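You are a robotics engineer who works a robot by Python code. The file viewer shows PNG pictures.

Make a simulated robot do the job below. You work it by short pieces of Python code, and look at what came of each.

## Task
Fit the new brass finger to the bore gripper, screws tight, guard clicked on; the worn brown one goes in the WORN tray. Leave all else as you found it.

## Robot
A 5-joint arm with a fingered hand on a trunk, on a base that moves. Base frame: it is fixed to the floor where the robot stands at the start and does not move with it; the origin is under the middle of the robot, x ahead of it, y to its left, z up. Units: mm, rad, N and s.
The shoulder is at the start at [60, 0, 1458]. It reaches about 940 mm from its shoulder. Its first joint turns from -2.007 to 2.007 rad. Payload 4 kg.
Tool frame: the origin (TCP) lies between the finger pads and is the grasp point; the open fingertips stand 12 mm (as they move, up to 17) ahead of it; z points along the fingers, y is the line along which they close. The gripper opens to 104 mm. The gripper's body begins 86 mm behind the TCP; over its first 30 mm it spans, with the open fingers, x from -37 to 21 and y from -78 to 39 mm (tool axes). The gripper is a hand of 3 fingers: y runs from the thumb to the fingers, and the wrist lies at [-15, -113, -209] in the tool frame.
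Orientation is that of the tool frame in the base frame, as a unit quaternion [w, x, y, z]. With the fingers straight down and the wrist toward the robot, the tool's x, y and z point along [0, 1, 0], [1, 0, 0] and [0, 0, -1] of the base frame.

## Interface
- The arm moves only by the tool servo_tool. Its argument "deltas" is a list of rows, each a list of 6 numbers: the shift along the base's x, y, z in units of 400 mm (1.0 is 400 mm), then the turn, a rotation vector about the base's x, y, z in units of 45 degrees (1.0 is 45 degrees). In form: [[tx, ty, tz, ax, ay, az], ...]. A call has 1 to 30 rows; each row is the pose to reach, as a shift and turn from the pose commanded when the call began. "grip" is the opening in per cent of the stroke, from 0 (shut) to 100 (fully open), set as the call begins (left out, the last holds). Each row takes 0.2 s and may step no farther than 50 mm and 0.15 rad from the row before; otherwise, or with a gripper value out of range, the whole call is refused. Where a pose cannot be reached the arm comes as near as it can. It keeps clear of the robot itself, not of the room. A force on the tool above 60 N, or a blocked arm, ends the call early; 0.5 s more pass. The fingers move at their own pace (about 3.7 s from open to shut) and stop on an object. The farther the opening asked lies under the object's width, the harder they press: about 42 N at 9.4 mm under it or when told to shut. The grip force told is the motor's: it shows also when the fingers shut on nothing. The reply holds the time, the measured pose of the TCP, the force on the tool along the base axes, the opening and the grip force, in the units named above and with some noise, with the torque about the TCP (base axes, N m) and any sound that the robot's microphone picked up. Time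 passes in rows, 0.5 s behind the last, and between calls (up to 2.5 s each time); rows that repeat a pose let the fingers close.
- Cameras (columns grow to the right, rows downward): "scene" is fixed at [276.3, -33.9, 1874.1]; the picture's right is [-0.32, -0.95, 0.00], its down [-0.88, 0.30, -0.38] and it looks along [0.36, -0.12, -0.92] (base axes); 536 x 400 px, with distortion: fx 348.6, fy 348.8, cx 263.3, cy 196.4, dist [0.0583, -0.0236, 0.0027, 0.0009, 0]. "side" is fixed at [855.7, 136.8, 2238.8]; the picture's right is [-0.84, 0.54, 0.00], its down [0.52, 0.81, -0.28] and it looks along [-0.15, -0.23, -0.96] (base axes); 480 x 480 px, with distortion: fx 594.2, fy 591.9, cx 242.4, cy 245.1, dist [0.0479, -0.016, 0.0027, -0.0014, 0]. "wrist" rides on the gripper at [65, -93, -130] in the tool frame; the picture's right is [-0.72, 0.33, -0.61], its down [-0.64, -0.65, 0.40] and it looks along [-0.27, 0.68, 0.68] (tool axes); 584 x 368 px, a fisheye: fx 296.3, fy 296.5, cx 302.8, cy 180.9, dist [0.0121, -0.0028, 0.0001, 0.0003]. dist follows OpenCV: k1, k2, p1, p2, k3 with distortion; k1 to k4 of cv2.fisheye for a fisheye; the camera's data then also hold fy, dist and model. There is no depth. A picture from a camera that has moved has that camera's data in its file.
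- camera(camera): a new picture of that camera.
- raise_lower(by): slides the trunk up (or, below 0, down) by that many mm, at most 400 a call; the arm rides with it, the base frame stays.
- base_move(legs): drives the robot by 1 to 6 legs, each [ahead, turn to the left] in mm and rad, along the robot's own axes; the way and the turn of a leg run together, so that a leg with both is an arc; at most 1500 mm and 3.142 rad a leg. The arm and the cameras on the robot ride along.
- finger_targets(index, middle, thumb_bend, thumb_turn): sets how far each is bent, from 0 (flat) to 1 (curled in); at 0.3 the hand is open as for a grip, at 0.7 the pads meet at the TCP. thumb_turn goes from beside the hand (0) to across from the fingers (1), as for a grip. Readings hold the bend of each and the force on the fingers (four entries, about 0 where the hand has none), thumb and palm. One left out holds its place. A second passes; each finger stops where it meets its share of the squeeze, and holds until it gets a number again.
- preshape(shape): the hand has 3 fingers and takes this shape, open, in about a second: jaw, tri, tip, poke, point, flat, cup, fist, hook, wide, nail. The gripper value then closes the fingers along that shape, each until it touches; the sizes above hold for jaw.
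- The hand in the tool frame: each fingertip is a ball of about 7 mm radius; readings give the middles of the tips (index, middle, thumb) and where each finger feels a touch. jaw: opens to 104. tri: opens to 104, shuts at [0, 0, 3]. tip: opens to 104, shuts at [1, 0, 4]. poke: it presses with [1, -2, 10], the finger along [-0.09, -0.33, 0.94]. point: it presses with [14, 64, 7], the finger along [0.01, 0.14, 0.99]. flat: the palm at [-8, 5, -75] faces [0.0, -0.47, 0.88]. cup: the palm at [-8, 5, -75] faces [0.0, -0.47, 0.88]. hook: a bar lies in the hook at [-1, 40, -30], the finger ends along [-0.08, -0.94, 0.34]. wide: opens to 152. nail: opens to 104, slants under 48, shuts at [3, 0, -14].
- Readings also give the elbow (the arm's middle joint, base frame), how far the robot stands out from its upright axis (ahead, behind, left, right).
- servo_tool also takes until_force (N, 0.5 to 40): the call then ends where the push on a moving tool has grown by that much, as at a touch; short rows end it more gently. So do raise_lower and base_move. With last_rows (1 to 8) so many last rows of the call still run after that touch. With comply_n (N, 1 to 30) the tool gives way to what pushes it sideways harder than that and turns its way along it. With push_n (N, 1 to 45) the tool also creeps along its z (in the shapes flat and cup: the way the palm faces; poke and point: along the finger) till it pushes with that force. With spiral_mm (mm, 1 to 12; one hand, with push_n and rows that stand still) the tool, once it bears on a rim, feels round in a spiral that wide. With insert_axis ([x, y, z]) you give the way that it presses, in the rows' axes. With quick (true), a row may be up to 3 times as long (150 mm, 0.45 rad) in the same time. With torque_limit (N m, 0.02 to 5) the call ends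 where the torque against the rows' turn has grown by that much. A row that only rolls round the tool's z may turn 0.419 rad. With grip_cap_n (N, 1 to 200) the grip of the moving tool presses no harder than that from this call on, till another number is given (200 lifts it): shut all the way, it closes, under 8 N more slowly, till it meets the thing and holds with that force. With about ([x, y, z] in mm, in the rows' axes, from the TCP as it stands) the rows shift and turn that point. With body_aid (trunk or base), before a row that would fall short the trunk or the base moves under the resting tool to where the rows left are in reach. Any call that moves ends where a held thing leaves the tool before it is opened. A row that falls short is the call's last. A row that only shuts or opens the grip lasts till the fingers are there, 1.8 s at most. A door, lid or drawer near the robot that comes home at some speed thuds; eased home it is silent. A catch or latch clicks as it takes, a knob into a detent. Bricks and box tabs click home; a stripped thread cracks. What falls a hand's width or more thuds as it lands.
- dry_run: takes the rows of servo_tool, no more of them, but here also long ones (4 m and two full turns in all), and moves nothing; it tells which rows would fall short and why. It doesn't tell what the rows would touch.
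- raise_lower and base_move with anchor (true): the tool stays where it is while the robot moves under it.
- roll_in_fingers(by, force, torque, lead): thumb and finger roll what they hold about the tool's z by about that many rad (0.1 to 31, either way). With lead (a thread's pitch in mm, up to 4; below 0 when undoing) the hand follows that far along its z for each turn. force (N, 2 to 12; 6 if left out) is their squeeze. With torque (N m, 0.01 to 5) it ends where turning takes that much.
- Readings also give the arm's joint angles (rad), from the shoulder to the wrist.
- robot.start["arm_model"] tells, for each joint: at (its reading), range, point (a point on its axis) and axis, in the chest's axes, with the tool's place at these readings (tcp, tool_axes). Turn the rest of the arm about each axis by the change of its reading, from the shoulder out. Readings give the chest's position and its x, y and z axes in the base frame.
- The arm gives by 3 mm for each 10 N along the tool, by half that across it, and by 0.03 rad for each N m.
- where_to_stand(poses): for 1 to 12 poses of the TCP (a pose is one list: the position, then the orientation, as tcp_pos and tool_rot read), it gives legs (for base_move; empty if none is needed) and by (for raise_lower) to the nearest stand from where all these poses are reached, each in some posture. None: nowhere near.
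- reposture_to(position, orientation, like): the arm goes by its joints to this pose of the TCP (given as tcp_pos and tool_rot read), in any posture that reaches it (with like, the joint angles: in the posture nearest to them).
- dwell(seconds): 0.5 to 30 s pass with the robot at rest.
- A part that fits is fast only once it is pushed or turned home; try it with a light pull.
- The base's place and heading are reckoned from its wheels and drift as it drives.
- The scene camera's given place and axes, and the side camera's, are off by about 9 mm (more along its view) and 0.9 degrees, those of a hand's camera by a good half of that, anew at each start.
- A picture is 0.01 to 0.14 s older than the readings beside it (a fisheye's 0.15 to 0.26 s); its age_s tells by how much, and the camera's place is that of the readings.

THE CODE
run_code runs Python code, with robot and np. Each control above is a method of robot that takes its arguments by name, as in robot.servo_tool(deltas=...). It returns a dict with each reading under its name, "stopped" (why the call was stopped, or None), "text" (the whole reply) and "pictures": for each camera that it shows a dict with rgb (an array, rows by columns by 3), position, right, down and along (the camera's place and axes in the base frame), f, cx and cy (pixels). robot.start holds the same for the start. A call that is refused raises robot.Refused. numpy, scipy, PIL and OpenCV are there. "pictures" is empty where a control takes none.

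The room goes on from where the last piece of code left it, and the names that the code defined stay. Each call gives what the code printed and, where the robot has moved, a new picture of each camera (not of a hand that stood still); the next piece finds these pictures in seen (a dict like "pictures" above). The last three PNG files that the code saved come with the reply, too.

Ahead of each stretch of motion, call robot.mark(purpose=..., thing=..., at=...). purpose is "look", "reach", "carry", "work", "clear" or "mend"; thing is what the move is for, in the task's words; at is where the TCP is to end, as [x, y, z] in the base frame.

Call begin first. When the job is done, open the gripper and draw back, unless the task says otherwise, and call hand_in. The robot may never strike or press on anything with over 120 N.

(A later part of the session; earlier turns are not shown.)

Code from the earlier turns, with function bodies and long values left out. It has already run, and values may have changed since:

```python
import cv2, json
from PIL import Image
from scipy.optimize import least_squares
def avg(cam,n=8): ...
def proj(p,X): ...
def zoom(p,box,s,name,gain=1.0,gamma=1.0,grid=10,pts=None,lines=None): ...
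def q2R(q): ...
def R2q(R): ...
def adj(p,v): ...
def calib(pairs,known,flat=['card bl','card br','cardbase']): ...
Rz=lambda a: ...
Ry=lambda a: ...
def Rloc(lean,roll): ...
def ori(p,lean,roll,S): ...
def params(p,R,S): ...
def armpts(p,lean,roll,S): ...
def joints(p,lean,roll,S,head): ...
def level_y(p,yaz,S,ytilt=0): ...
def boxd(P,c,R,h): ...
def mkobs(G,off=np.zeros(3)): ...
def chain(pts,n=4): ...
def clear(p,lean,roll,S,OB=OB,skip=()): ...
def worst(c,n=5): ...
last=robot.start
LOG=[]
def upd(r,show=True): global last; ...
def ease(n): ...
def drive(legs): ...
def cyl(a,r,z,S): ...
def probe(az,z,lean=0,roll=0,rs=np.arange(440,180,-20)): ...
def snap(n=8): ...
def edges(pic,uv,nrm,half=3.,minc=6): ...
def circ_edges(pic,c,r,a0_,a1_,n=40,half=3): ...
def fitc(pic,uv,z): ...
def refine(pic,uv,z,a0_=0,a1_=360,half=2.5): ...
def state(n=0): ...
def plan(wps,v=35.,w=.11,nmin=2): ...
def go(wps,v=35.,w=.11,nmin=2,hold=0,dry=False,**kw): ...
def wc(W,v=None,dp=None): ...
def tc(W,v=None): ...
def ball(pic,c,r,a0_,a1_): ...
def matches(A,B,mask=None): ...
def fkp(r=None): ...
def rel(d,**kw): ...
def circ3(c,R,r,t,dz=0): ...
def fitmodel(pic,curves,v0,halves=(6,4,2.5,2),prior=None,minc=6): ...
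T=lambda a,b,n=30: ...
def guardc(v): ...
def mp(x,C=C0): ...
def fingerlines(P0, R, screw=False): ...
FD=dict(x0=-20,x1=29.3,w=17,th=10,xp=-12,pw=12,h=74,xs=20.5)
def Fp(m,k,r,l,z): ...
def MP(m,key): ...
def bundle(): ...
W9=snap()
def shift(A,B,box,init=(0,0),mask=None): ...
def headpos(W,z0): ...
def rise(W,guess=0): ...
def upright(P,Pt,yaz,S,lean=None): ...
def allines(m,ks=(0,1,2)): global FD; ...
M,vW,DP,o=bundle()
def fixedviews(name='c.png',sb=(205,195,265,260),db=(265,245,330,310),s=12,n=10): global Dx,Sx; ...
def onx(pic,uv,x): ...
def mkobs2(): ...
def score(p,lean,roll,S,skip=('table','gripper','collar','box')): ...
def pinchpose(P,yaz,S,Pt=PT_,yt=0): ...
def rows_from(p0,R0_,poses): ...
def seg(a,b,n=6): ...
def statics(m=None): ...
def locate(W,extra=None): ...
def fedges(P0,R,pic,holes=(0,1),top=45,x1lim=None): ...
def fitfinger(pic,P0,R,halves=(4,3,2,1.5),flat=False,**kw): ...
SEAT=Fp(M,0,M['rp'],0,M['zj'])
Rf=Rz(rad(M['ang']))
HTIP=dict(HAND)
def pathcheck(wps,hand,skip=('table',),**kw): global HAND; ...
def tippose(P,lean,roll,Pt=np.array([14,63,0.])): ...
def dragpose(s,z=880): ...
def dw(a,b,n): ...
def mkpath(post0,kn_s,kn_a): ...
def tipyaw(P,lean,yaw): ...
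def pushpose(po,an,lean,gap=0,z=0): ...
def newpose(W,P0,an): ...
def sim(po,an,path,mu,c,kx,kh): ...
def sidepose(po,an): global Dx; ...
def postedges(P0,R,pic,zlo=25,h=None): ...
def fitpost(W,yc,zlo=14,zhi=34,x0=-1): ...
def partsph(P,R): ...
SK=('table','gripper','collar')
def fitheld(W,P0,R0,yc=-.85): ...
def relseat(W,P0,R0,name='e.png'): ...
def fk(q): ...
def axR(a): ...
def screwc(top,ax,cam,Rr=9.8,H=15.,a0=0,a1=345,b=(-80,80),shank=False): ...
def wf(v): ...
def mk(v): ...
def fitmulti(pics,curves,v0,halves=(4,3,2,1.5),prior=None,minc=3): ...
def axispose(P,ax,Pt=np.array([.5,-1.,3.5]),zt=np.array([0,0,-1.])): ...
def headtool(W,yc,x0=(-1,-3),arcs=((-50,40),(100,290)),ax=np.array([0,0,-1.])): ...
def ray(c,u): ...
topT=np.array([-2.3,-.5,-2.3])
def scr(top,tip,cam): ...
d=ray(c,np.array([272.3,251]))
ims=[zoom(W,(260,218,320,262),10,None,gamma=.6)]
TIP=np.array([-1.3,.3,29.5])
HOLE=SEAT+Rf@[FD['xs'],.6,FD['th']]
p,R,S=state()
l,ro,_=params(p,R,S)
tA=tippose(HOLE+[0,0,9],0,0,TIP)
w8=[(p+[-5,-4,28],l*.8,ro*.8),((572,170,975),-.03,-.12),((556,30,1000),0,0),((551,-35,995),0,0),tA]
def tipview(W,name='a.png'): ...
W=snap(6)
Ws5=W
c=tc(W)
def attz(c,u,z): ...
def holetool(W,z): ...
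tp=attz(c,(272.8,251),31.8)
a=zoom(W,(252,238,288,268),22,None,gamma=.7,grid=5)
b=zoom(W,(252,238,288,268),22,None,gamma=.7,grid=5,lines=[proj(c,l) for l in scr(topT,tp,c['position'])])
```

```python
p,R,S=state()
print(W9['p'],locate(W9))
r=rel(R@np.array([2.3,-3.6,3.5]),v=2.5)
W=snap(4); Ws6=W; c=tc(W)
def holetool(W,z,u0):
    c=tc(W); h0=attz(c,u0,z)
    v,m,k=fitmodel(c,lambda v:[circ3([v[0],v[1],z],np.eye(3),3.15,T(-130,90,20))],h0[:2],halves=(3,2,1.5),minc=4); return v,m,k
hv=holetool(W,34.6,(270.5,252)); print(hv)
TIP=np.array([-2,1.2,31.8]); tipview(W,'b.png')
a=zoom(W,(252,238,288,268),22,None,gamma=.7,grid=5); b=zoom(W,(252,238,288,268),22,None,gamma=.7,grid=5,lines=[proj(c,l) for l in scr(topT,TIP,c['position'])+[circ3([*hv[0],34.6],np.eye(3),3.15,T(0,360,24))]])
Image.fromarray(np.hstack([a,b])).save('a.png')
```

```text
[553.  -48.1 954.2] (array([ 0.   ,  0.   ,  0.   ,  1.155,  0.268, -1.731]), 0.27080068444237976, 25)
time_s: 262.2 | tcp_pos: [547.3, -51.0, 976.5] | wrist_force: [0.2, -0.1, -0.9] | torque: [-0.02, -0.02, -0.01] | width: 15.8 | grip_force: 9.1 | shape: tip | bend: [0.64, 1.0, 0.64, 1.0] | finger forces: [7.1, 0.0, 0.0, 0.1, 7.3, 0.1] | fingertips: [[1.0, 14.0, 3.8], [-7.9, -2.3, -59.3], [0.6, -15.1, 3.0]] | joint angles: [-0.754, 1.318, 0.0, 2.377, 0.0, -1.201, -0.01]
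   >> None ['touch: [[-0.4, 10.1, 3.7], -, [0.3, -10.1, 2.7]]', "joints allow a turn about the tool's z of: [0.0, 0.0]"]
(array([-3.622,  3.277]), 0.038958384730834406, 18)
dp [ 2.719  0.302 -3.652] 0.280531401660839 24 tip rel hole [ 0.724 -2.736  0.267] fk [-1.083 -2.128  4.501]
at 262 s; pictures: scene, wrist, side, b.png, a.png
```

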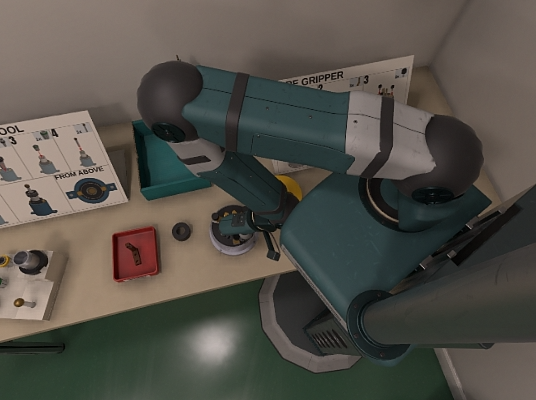

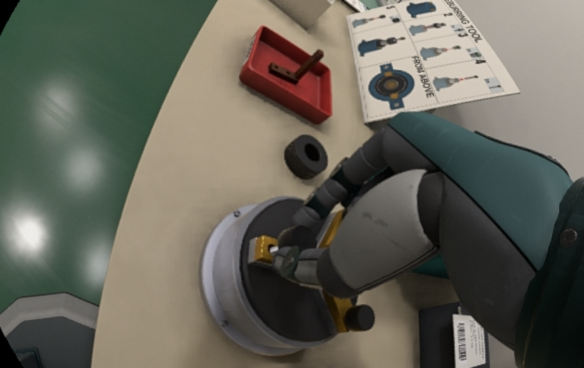

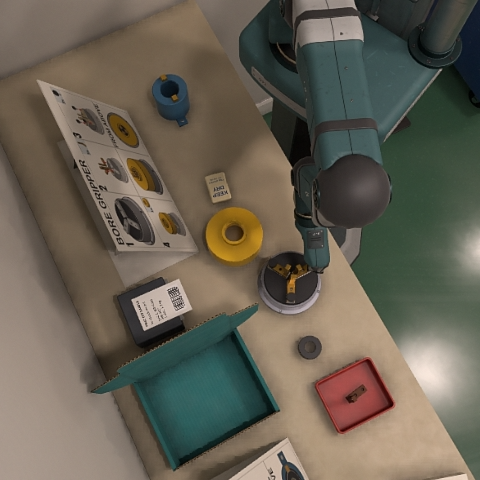

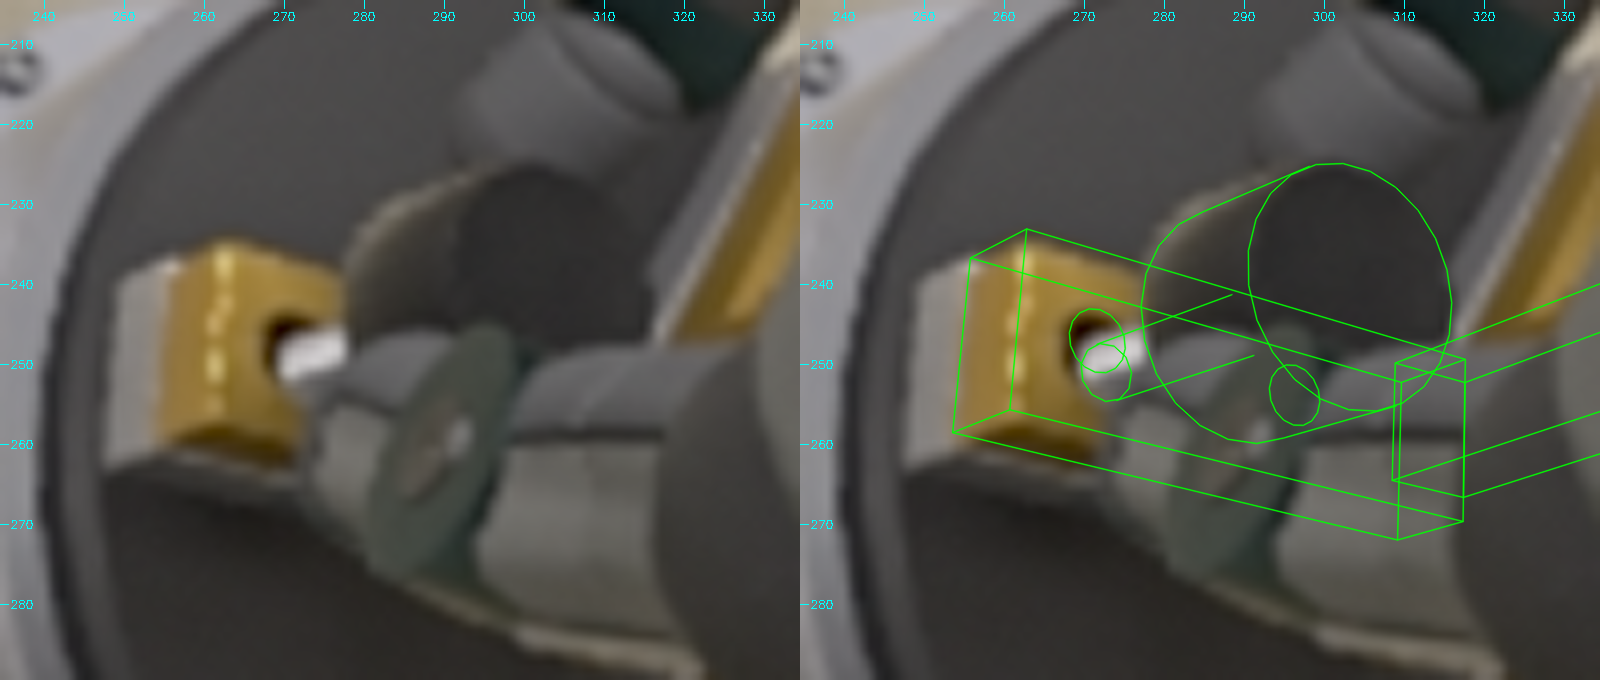

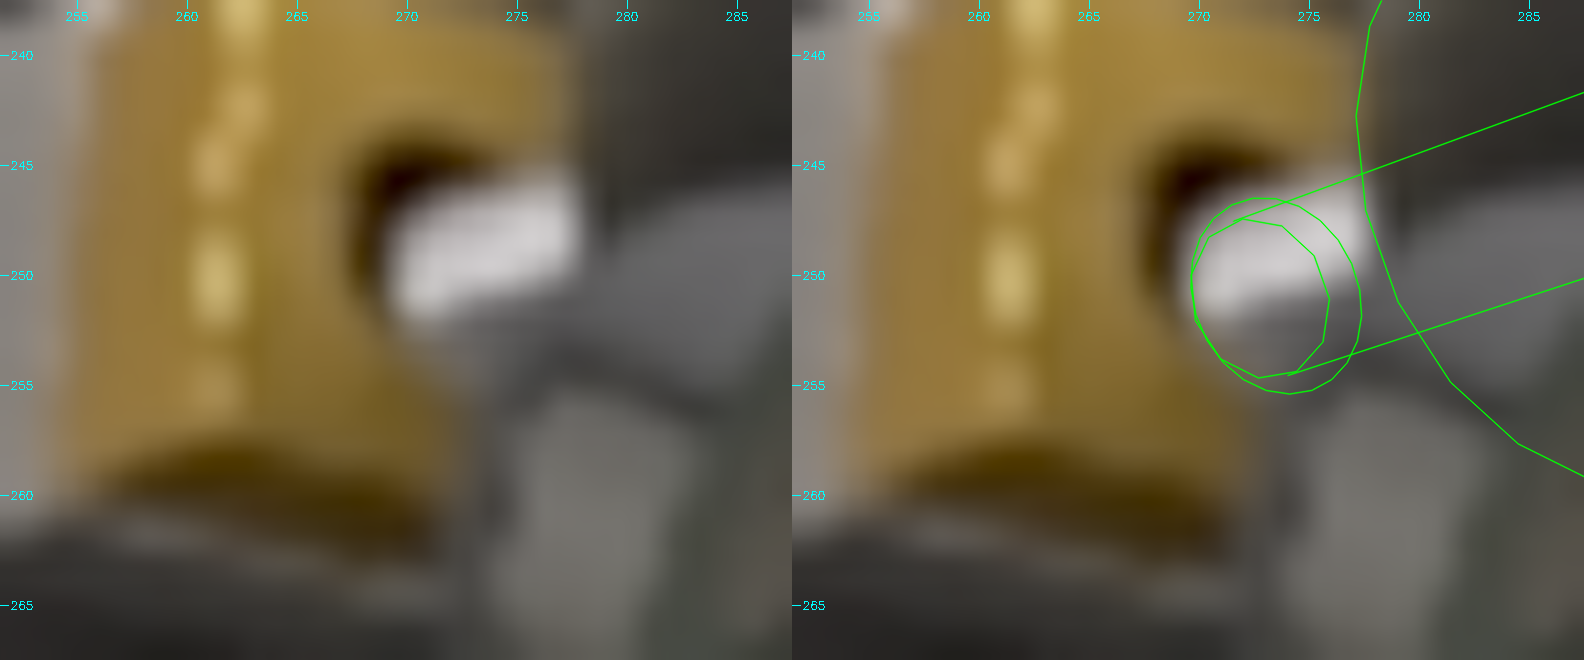

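```python
def holepx(W,ini):
    return np.array([263.05,255.4])+shift(Ws5,W,(238,238,258,272),np.array(ini,float))
u=holepx(Ws6,(8.4,-7)); h=attz(c,u,34.4); print(u,h,h-TIP)
p,R,S=state(); d=h-TIP
r=rel(R@np.array([d[0],d[1],1.5]),v=2,until_force=2)
W=snap(4); Ws7=W
u=holepx(W,(9,-4.5)); print(u,attz(c,u,32.9)-TIP)
a=zoom(W,(252,238,288,268),22,None,gamma=.7,grid=5); b=zoom(W,(252,238,288,268),22,None,gamma=.7,grid=5,lines=[proj(c,l) for l in scr(topT,TIP,c['position'])+[circ3(attz(c,u,33),np.eye(3),3.15,T(0,360,24))]])
Image.fromarray(np.hstack([a,b])).save('a.png')
```

```text
[271.23  248.327] [-1.17   3.712 34.4  ] [0.83  2.512 2.6  ]
time_s: 263.1 | tcp_pos: [548.4, -49.1, 974.0] | wrist_force: [0.5, 0.2, -0.8] | torque: [-0.04, -0.01, -0.03] | width: 15.8 | grip_force: 9.1 | shape: tip | bend: [0.64, 1.0, 0.64, 1.0] | finger forces: [7.2, 0.1, 0.0, 0.1, 7.4, 0.0] | fingertips: [[1.0, 14.0, 3.8], [-7.9, -2.3, -59.3], [0.6, -15.1, 3.0]] | joint angles: [-0.756, 1.319, 0.0, 2.368, 0.0, -1.192, -0.007]
   >> None ['touch: [[-0.2, 10.2, 3.9], -, [0.1, -9.6, 3.5]]', "joints allow a turn about the tool's z of: [0.0, 0.0]"]
[272.465 250.902] [-0.193  0.591  1.1  ]
at 263 s; pictures: scene, wrist, side, a.png
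```

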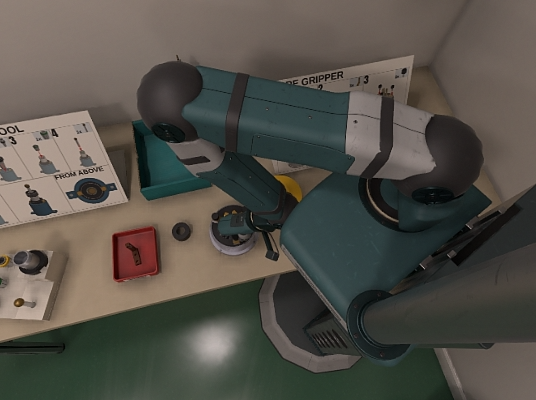

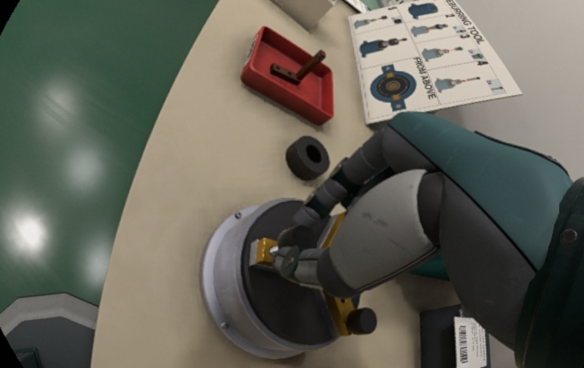

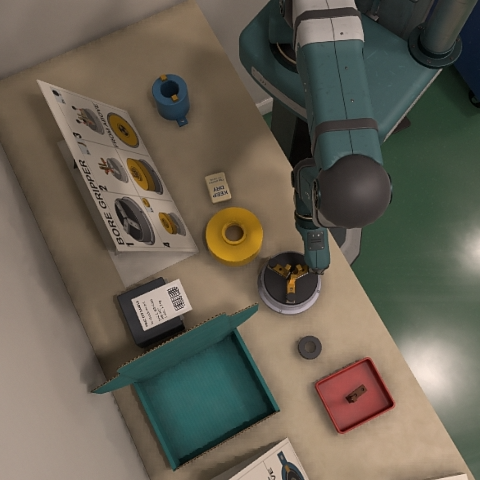

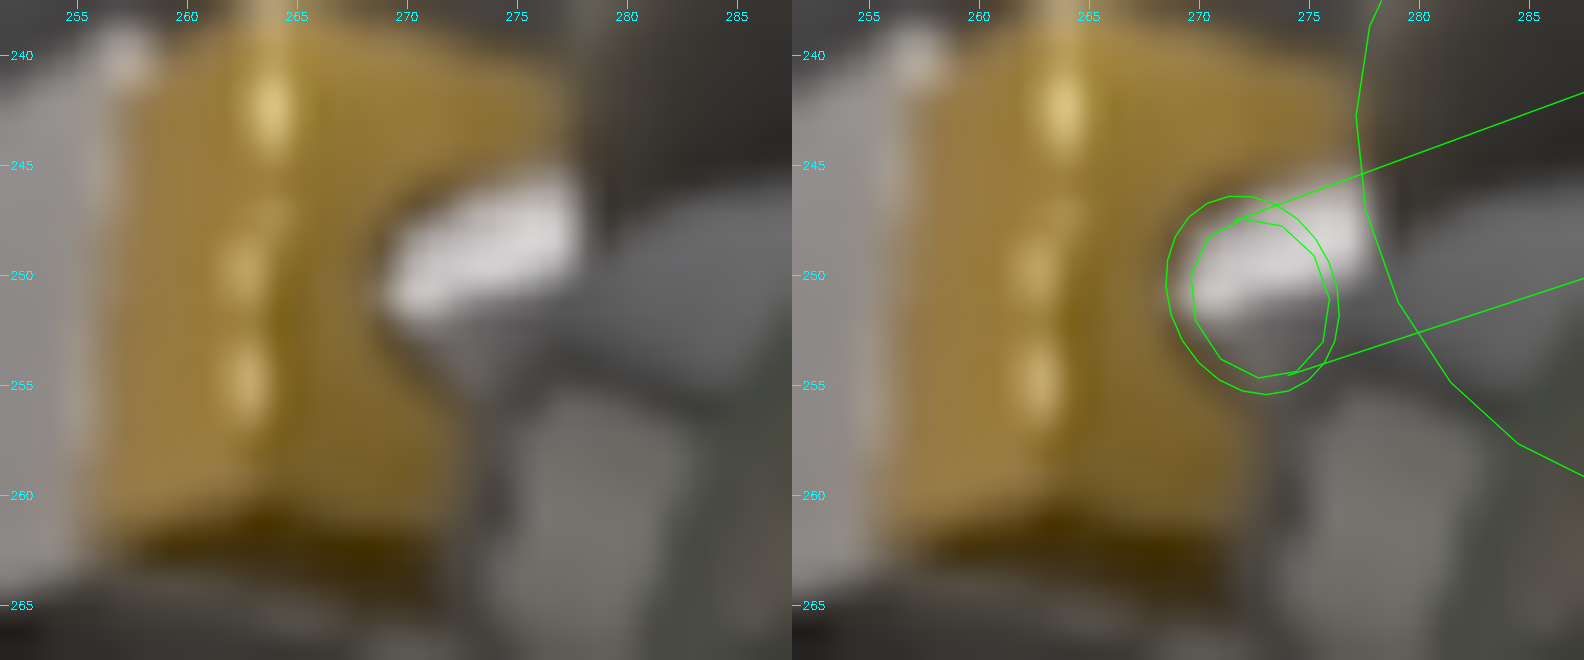

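```python
p,R,S=state(); l,ro,_=params(p,R,S)
a1=p+R@np.array([-.3,.7,2]); a2=p+R@np.array([-.1,1.3,10]); a3=p+R@np.array([0,1.5,17])
r=go([(a1,l,ro),(a2,l,ro),(a3,l,ro)],v=1.6,until_force=2.5)
W=snap(4); Ws8=W
print(headtool(W,-.5,arcs=((-240,10),))[:3], fk(last['joint angles'])[0])
bx=(245,205,335,280)
Image.fromarray(np.hstack([zoom(W,bx,9,None,gamma=.7),zoom(W9,bx,9,None,gamma=.7)])).save('a.png')
```

```text
time_s: 265.7 | tcp_pos: [548.8, -47.5, 960.0] | wrist_force: [-3.2, 2.8, 0.1] | torque: [0.05, 0.03, 0.01] | width: 14.9 | grip_force: 7.6 | shape: tip | bend: [0.63, 1.0, 0.64, 1.0] | finger forces: [7.0, 0.0, 0.0, 0.0, 5.5, 0.0] | fingertips: [[-0.6, 15.1, 3.2], [-7.9, -2.3, -59.3], [1.9, -14.9, 3.2]] | joint angles: [-0.756, 1.36, 0.0, 2.328, 0.0, -1.192, -0.007]
   >> stopped in row 10: the force on the tool changed by as much as was asked; the commanded pose now lies on the row's line, as far along as the tool got ['touch: [[-0.9, 9.8, 4.1], -, [-0.3, -9.3, 2.9]]', "joints allow a turn about the tool's z of: [0.0, 0.0]", "stopped in row 10: the force on the tool changed by as much as was asked; the commanded pose now lies on the row's line, as far along as the tool got"]
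STOP stopped in row 10: the force on the tool changed by as much as was asked; the commanded pose now lies on the row's line, as far along as the tool got
(array([-3.147, -2.544,  9.343]), 0.12, 18) [549.197 -46.645 961.571]
at 266 s; pictures: scene, wrist, side, a.png
```

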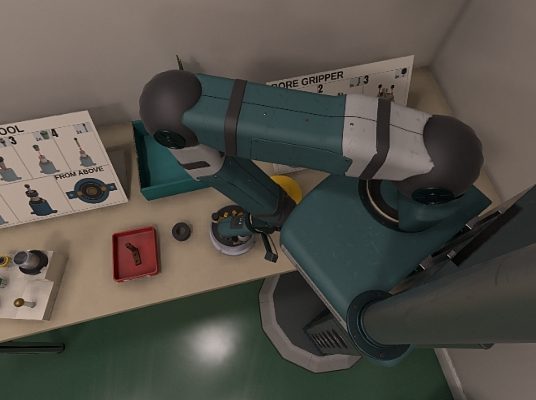

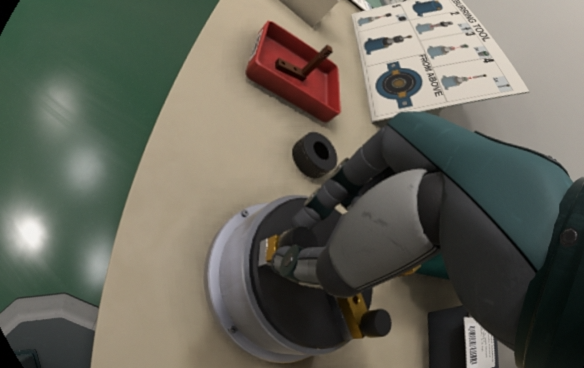

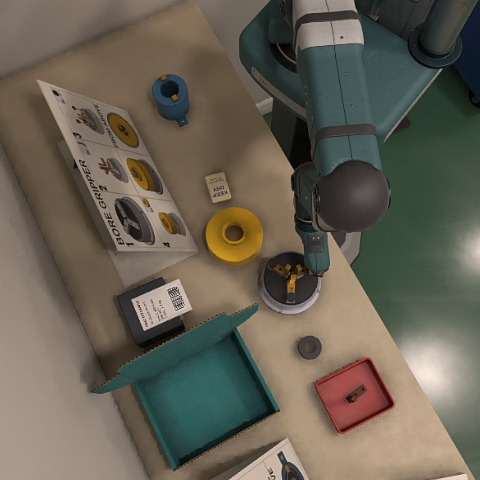

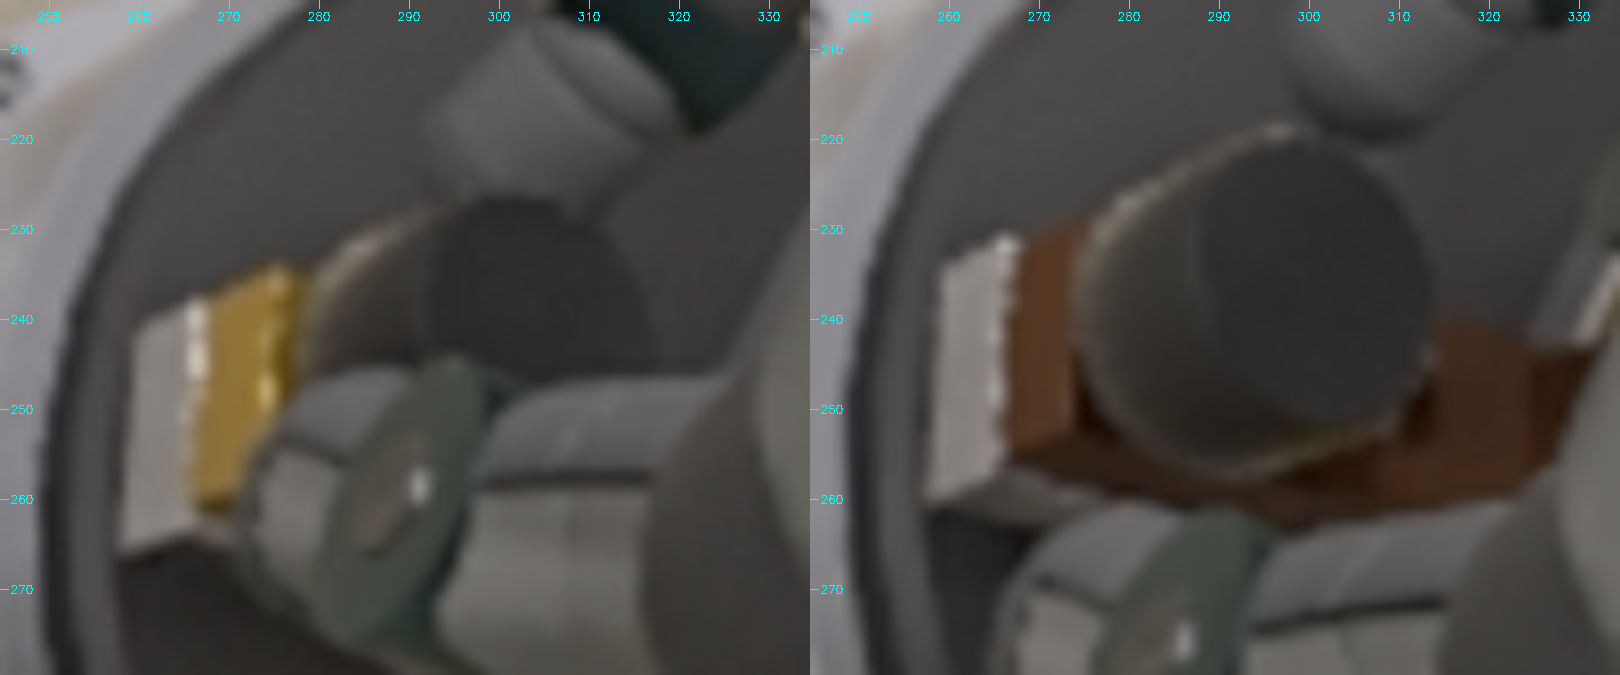

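```python
p,R,S=state(); l,ro,_=params(p,R,S)
robot.mark(purpose='work',thing='screw',at=[552.5,-48.,956.])
tgt=p+R@np.array([-3.6,.3,2.0])
r=go([(p+R@np.array([-.3,0,0]),l,ro),(tgt,l,ro)],v=1.5,grip=23)
W=snap(4); Ws9=W
print('rise',rise(W,4), fk(last['joint angles'])[0],headtool(W,-.5,arcs=((-240,10),))[:3])
Image.fromarray(np.hstack([zoom(W,bx,9,None,gamma=.7),zoom(W9,bx,9,None,gamma=.7)])).save('a.png')
for i in range(12,35): 
    l_=LOG[i]; print(i,l_['time_s'],l_['tcp_pos'],[x for x in l_['text'].split('\n') if 'roll' in x or 'sound' in x])
```

```text
time_s: 266.7 | tcp_pos: [552.1, -48.7, 958.4] | wrist_force: [-0.7, -0.7, -0.3] | torque: [0.03, -0.01, 0.0] | width: 22.6 | grip_force: 0.0 | shape: tip | bend: [0.59, 0.98, 0.61, 1.0] | finger forces: [0.0, 0.0, 0.1, 0.0, 0.0, 0.1] | fingertips: [[0.2, 19.8, 4.4], [-8.2, -3.2, -54.2], [1.0, -19.4, 2.8]] | joint angles: [-0.744, 1.367, 0.0, 2.325, 0.0, -1.196, -0.01]
   >> None ["joints allow a turn about the tool's z of: [0.0, 0.0]"]
rise (3.48, -0.27, array([-2.9  ,  1.562])) [552.065 -49.168 959.778] (array([ 0.994, -4.098,  9.343]), 0.15, 22)
12 34.4 [553.0, -48.1, 954.2] []
13 36.9 [553.6, -47.4, 955.5] ['fingers rolled: 0.0', 'stopped: the wrist has no room to roll']
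14 45.7 [553.4, -47.8, 953.8] ['fingers rolled: -1.466']
15 70.5 [553.4, -47.8, 953.8] ['fingers rolled: -6.318']
16 72.3 [553.6, -47.6, 954.0] ['fingers rolled: 0.0', 'stopped: the wrist has no room to roll']
17 96.7 [553.5, -47.8, 953.8] ['fingers rolled: -6.964']
18 97.4 [554.5, -48.4, 958.7] []
19 116.3 [554.5, -48.4, 958.8] ['fingers rolled: -4.049']
20 122.5 [585.2, -57.2, 1017.5] []
21 123.4 [585.3, -57.2, 1017.5] []
22 124.7 [585.3, -57.2, 1017.5] []
23 126.8 [588.9, -65.3, 985.0] []
24 127.7 [589.7, -63.6, 981.6] []
25 128.8 [588.9, -61.9, 982.5] []
26 129.3 [588.9, -61.6, 982.7] []
27 130.8 [589.4, -61.5, 986.1] []
28 131.8 [589.7, -61.7, 985.9] []
29 132.7 [589.8, -64.1, 986.9] []
30 134.0 [589.8, -64.4, 987.2] []
31 134.9 [590.3, -64.2, 981.7] []
32 136.1 [590.1, -63.2, 983.5] []
33 137.7 [589.9, -64.1, 986.1] []
34 139.2 [590.8, -62.2, 994.0] []
at 267 s; pictures: scene, wrist, side, a.png
```

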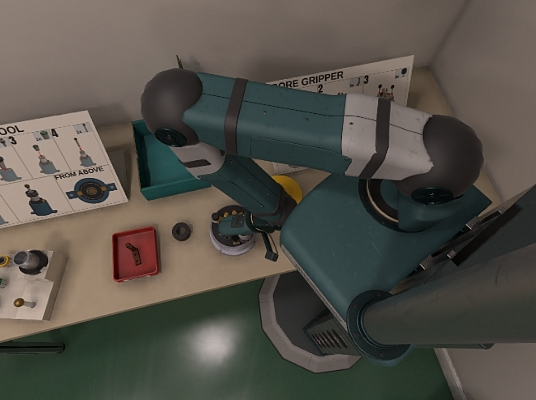

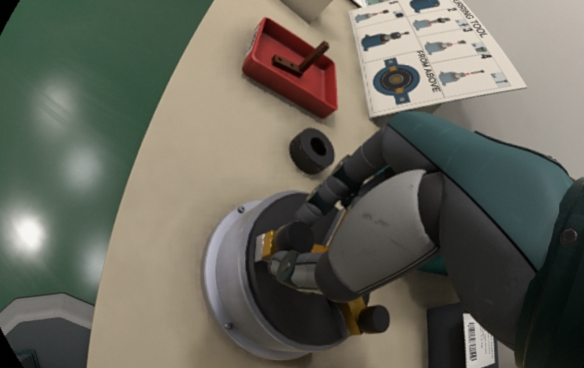

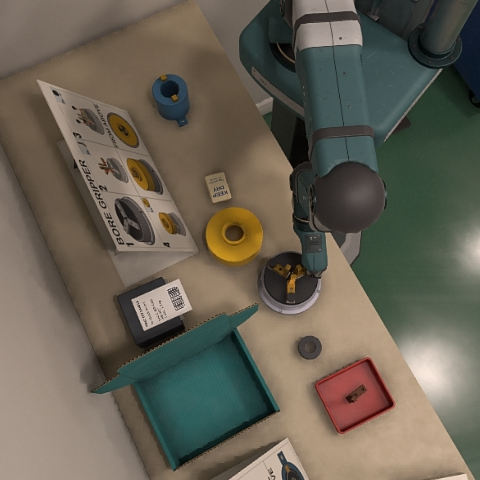

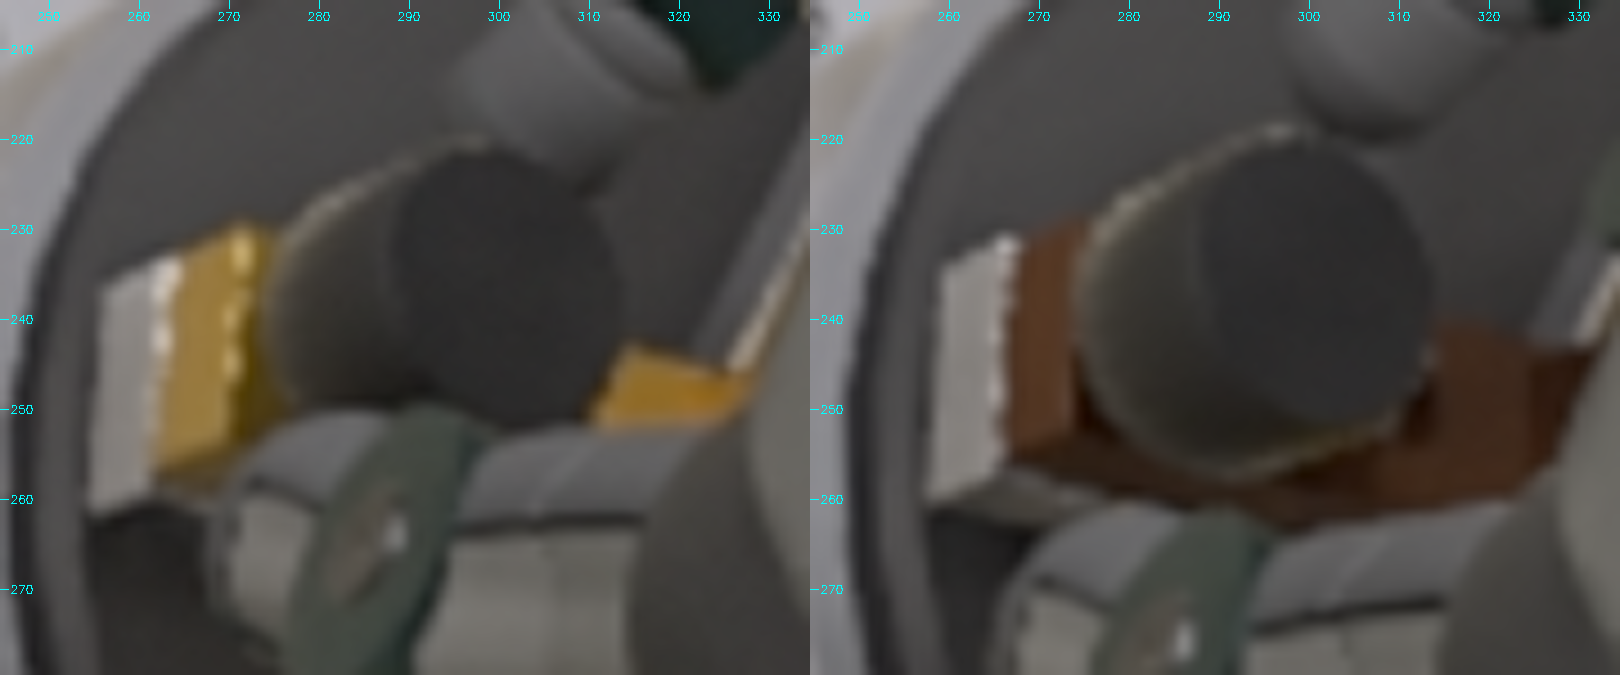

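```python
upd(robot.roll_in_fingers(by=6.5,force=8))
W=snap(4); Ws10=W
print('rise',rise(W,2), fk(last['joint angles'])[0],headtool(W,-.5,arcs=((-240,10),))[:3])
Image.fromarray(np.hstack([zoom(W,bx,9,None,gamma=.7),zoom(Ws9,bx,9,None,gamma=.7)])).save('a.png')
```

```text
time_s: 289.5 | tcp_pos: [552.3, -48.5, 958.3] | wrist_force: [-0.4, 0.3, 0.4] | torque: [-0.02, -0.02, -0.01] | width: 19.5 | grip_force: 0.1 | shape: tip | bend: [0.61, 0.95, 0.65, 1.0] | finger forces: [0.1, 0.0, 0.1, 0.0, 0.0, 0.0] | fingertips: [[6.6, 17.9, 4.8], [-8.4, -2.9, -51.2], [-7.1, -17.0, 2.9]] | joint angles: [-0.744, 1.367, 0.0, 2.325, 0.0, -1.196, -0.01]
   >> None ['mean force: [1.44, 1.15, -0.06]', 'fingers rolled: 6.615', 'strokes: 10']
rise (2.44, 0.43, array([-2.371,  0.8  ])) [552.065 -49.168 959.778] (array([ 1.67 , -4.122,  9.272]), 0.15, 22)
at 290 s; pictures: scene, wrist, side, a.png
```

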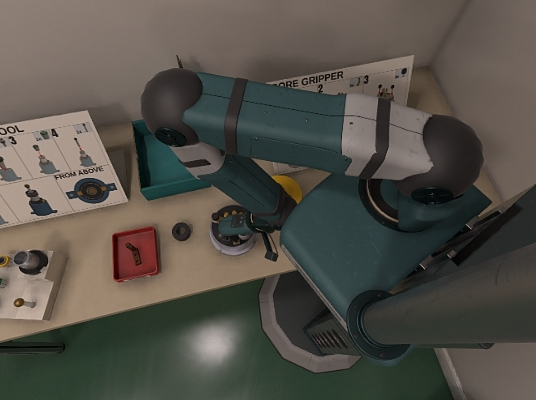

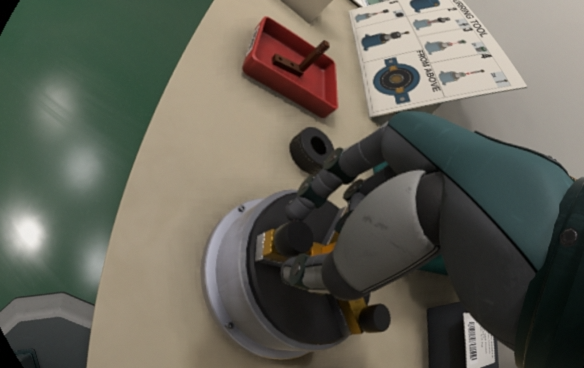

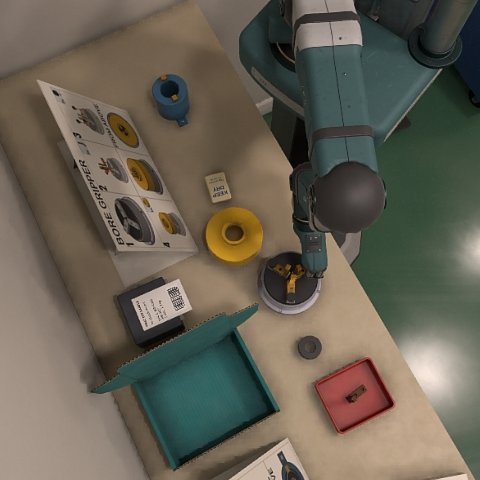

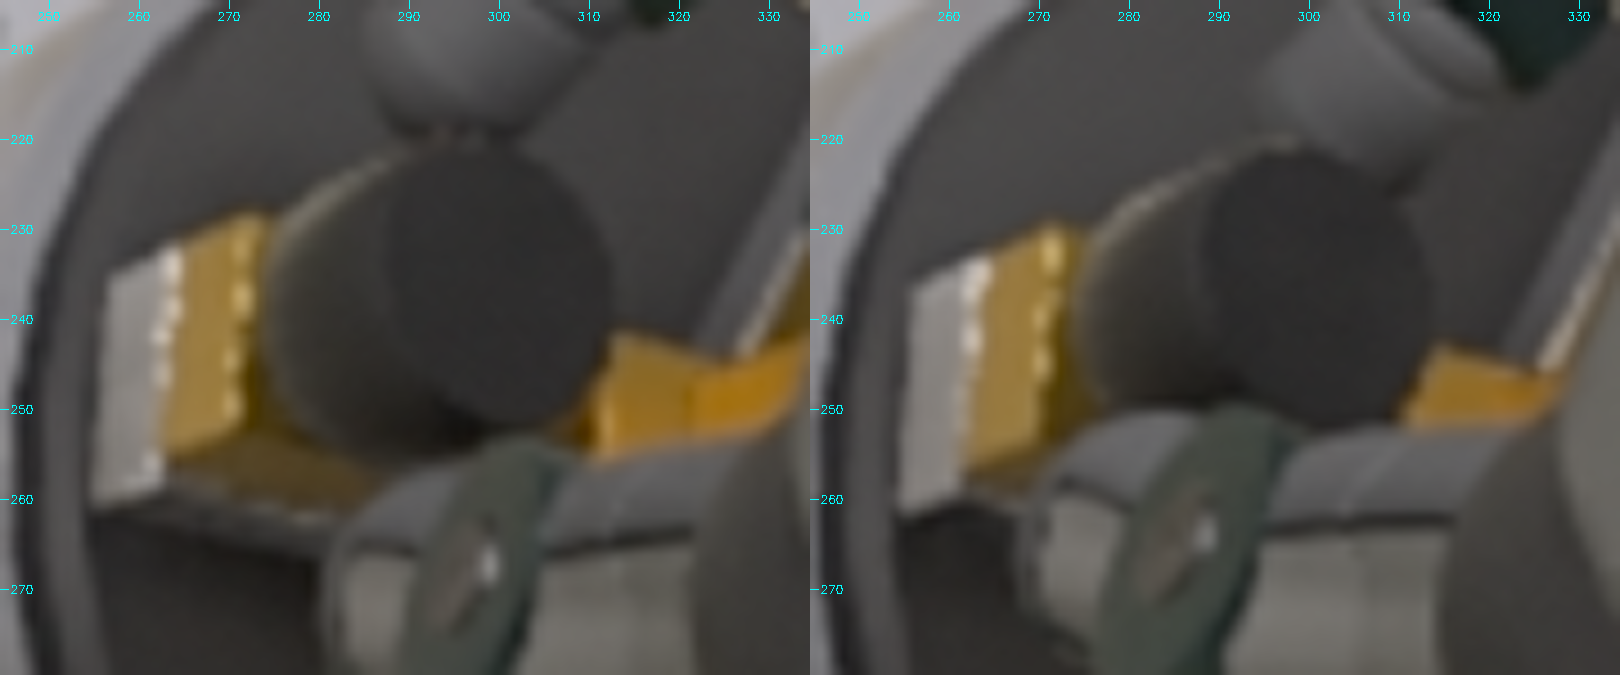

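```python
r=rel([.3,.5,-2.8],v=2)
upd(robot.roll_in_fingers(by=7.5,force=9))
W=snap(4); Ws11=W
print('rise',rise(W,1), fk(last['joint angles'])[0],headtool(W,-.5,arcs=((-240,10),))[:3])
Image.fromarray(np.hstack([zoom(W,bx,9,None,gamma=.7),zoom(W9,bx,9,None,gamma=.7)])).save('a.png')
```

```text
time_s: 290.3 | tcp_pos: [553.5, -46.6, 956.9] | wrist_force: [-0.4, 0.3, -0.1] | torque: [-0.04, 0.01, 0.01] | width: 25.6 | grip_force: 0.1 | shape: tip | bend: [0.6, 0.93, 0.6, 1.0] | finger forces: [0.0, 0.0, 0.1, 0.0, 0.0, 0.0] | fingertips: [[1.0, 19.2, 3.7], [-9.5, -3.4, -47.7], [0.4, -20.2, 3.0]] | joint angles: [-0.744, 1.372, 0.0, 2.316, 0.0, -1.19, -0.012]
   >> None ["joints allow a turn about the tool's z of: [0.0, 0.0]"]
time_s: 315.4 | tcp_pos: [553.2, -47.0, 956.8] | wrist_force: [-0.3, -0.2, 0.0] | torque: [0.02, 0.02, 0.01] | width: 20.4 | grip_force: 0.0 | shape: tip | bend: [0.62, 0.96, 0.64, 1.0] | finger forces: [0.0, 0.0, 0.1, 0.1, 0.0, 0.1] | fingertips: [[6.9, 17.2, 3.9], [-9.4, -2.8, -51.9], [-6.8, -18.0, 2.7]] | joint angles: [-0.744, 1.372, 0.0, 2.316, 0.0, -1.194, -0.01]
   >> None ['mean force: [0.63, -0.52, 0.1]', 'fingers rolled: 7.575', 'strokes: 11']
rise (1.06, 0.85, array([-1.355,  0.531])) [552.935 -47.52  957.693] (array([ 1.686, -4.065,  9.244]), 0.19, 23)
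at 315 s; pictures: scene, wrist, side, a.png
```

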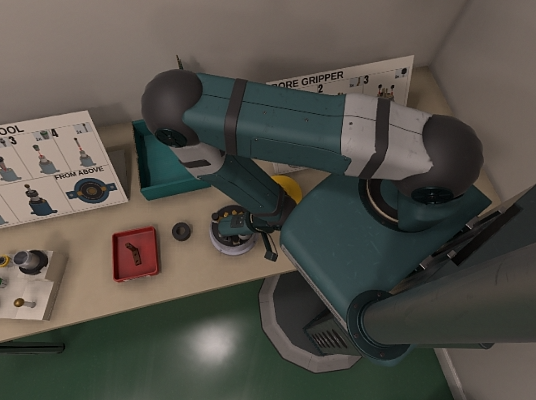

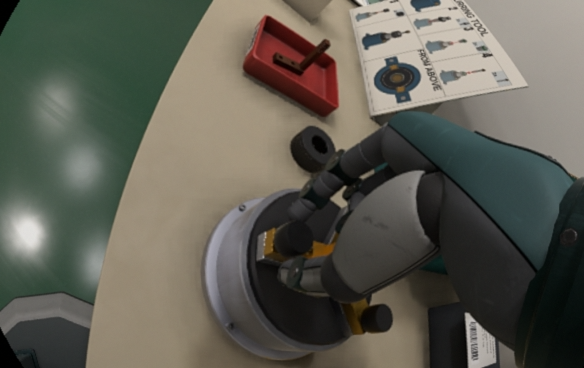

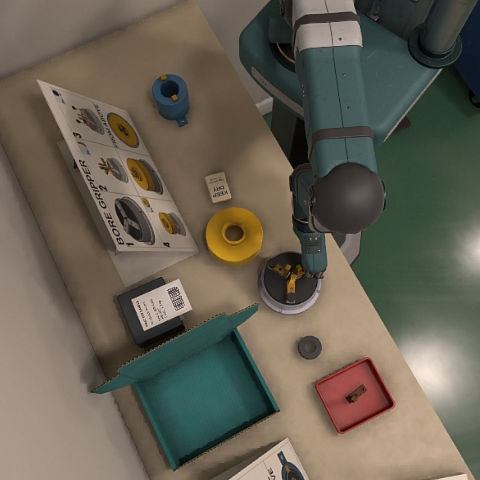

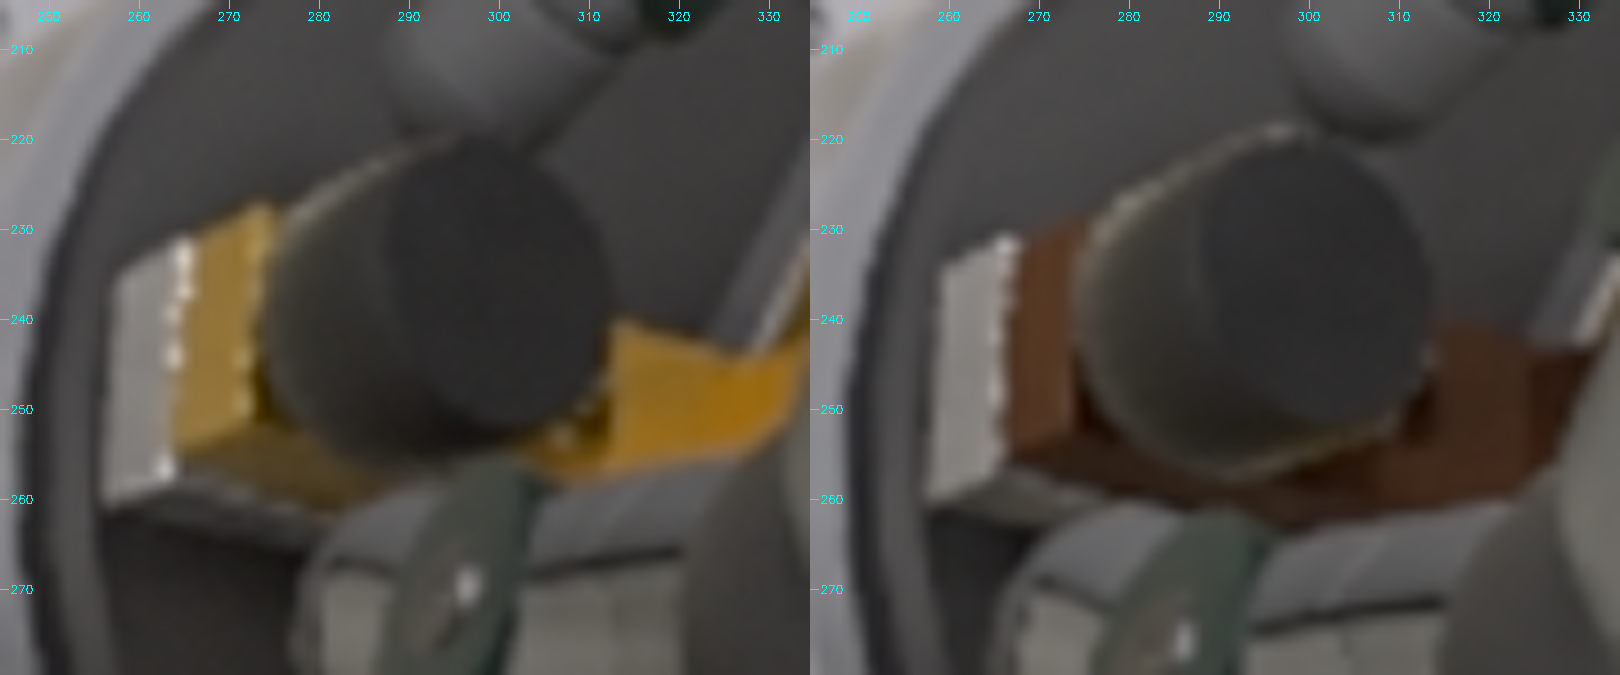

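```python
upd(robot.roll_in_fingers(by=8,force=12))
W=snap(4); Ws12=W
print('rise',rise(W,0), fk(last['joint angles'])[0],headtool(W,-.5,arcs=((-240,10),))[:3])
Image.fromarray(np.hstack([zoom(W,bx,9,None,gamma=.7),zoom(W9,bx,9,None,gamma=.7)])).save('a.png')
```

```text
time_s: 332.1 | tcp_pos: [552.6, -46.8, 956.9] | wrist_force: [0.1, 0.2, -0.6] | torque: [-0.01, -0.01, -0.01] | width: 25.6 | grip_force: 0.2 | shape: tip | bend: [0.6, 0.95, 0.61, 1.0] | finger forces: [0.0, 0.0, 0.0, 0.0, 0.1, 0.0] | fingertips: [[-0.4, 19.4, 3.9], [-9.2, -3.2, -51.2], [-0.2, -18.8, 3.2]] | joint angles: [-0.744, 1.372, 0.0, 2.316, 0.0, -1.194, -0.01]
   >> it turns too hard, or the strokes slip, at about 0.15 N m ['mean force: [-0.12, -0.05, -0.04]', 'fingers rolled: 4.643', 'strokes: 7', 'stopped: it turns too hard, or the strokes slip, at about 0.15 N m']
rise (0.31, 0.39, array([-1.465,  0.511])) [552.935 -47.52  957.693] (array([ 1.269, -2.793,  9.384]), 0.16, 23)
at 332 s; pictures: scene, wrist, side, a.png
```

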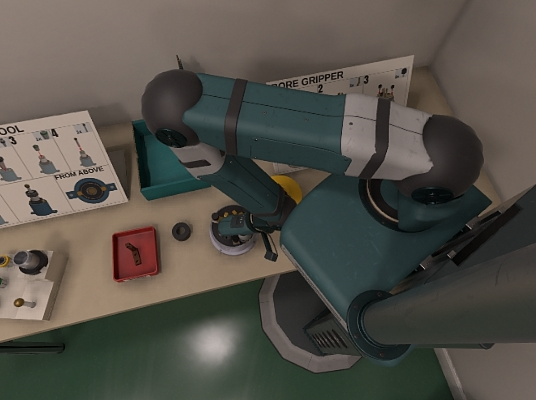

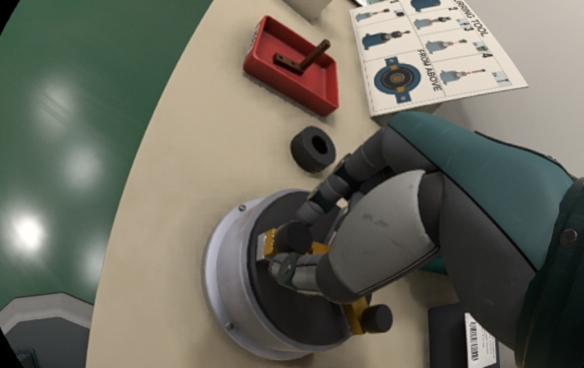

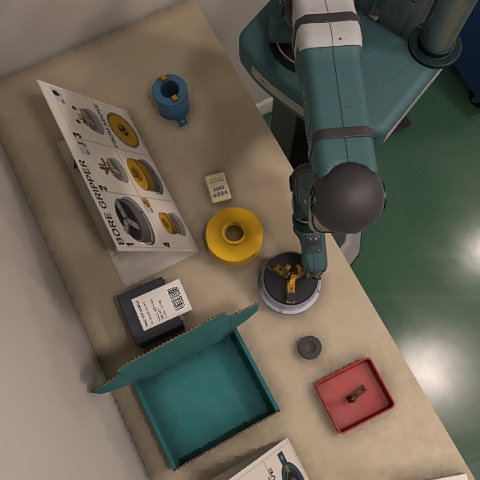

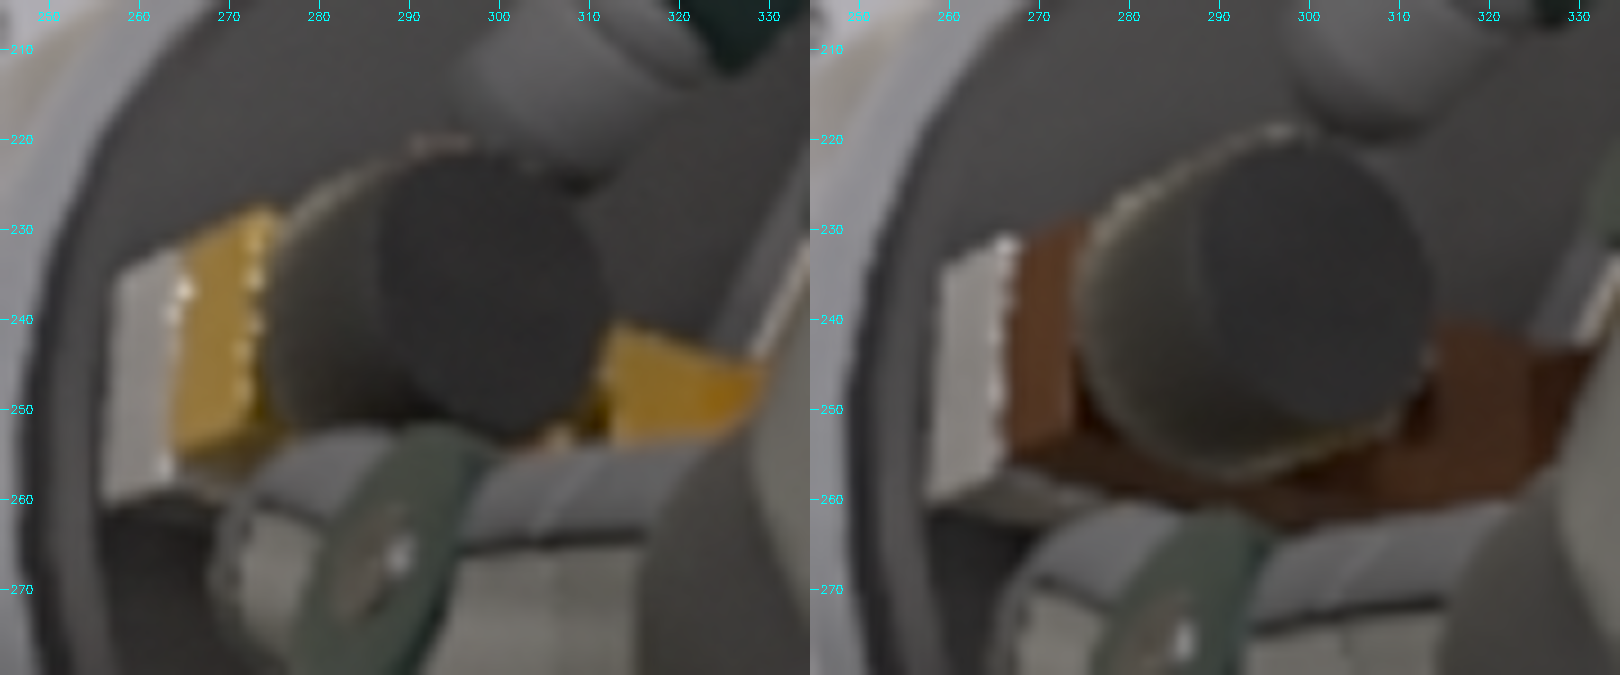

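```python
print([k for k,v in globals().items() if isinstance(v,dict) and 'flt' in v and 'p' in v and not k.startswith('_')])
print({k:round(float(v),1) for k,v in M.items()})
for n in ['W5','W6','W7','W8']:
    if n in globals(): print(n,globals()[n].get('p'))
Dx=avg('side',8); Sx=avg('scene',8)
a=zoom(Dx,(30,70,205,260),5,None,gamma=.8,grid=0); a=np.ascontiguousarray(np.rot90(a,-1))
Image.fromarray(a).save('a.png')
s0=robot.start['pictures']['scene']; Image.fromarray(cv2.resize(s0['rgb'],None,fx=2.5,fy=2.5,interpolation=cv2.INTER_CUBIC)).save('b.png')
for n in ['W8']:
    if n in globals(): zoom(globals()[n],(150,170,400,368),5,'c.png',gamma=.6,grid=20)
```

```text
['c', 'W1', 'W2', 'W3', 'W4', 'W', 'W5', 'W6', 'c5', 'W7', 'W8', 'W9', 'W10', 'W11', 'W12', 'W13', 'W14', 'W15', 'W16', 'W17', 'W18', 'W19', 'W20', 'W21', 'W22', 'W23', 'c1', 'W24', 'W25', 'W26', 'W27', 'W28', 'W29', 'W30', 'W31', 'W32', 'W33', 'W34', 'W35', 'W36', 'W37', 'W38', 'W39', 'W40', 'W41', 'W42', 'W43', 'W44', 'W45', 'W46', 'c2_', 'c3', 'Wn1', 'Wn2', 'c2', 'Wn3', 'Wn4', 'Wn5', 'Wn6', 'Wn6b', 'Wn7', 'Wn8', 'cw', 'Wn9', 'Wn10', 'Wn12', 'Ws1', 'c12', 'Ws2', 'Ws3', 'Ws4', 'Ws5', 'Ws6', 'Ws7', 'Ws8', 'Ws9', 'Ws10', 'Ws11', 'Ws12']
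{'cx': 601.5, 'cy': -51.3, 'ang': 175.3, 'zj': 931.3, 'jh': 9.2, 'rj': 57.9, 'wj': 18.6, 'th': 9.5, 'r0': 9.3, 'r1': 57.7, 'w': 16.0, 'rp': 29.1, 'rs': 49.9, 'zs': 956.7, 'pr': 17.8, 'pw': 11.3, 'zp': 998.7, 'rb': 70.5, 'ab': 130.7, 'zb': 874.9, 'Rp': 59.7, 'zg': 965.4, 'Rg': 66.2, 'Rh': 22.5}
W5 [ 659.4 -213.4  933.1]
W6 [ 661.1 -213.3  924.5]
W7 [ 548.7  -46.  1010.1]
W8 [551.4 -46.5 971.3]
at 332 s; pictures: a.png, b.png, c.png
```

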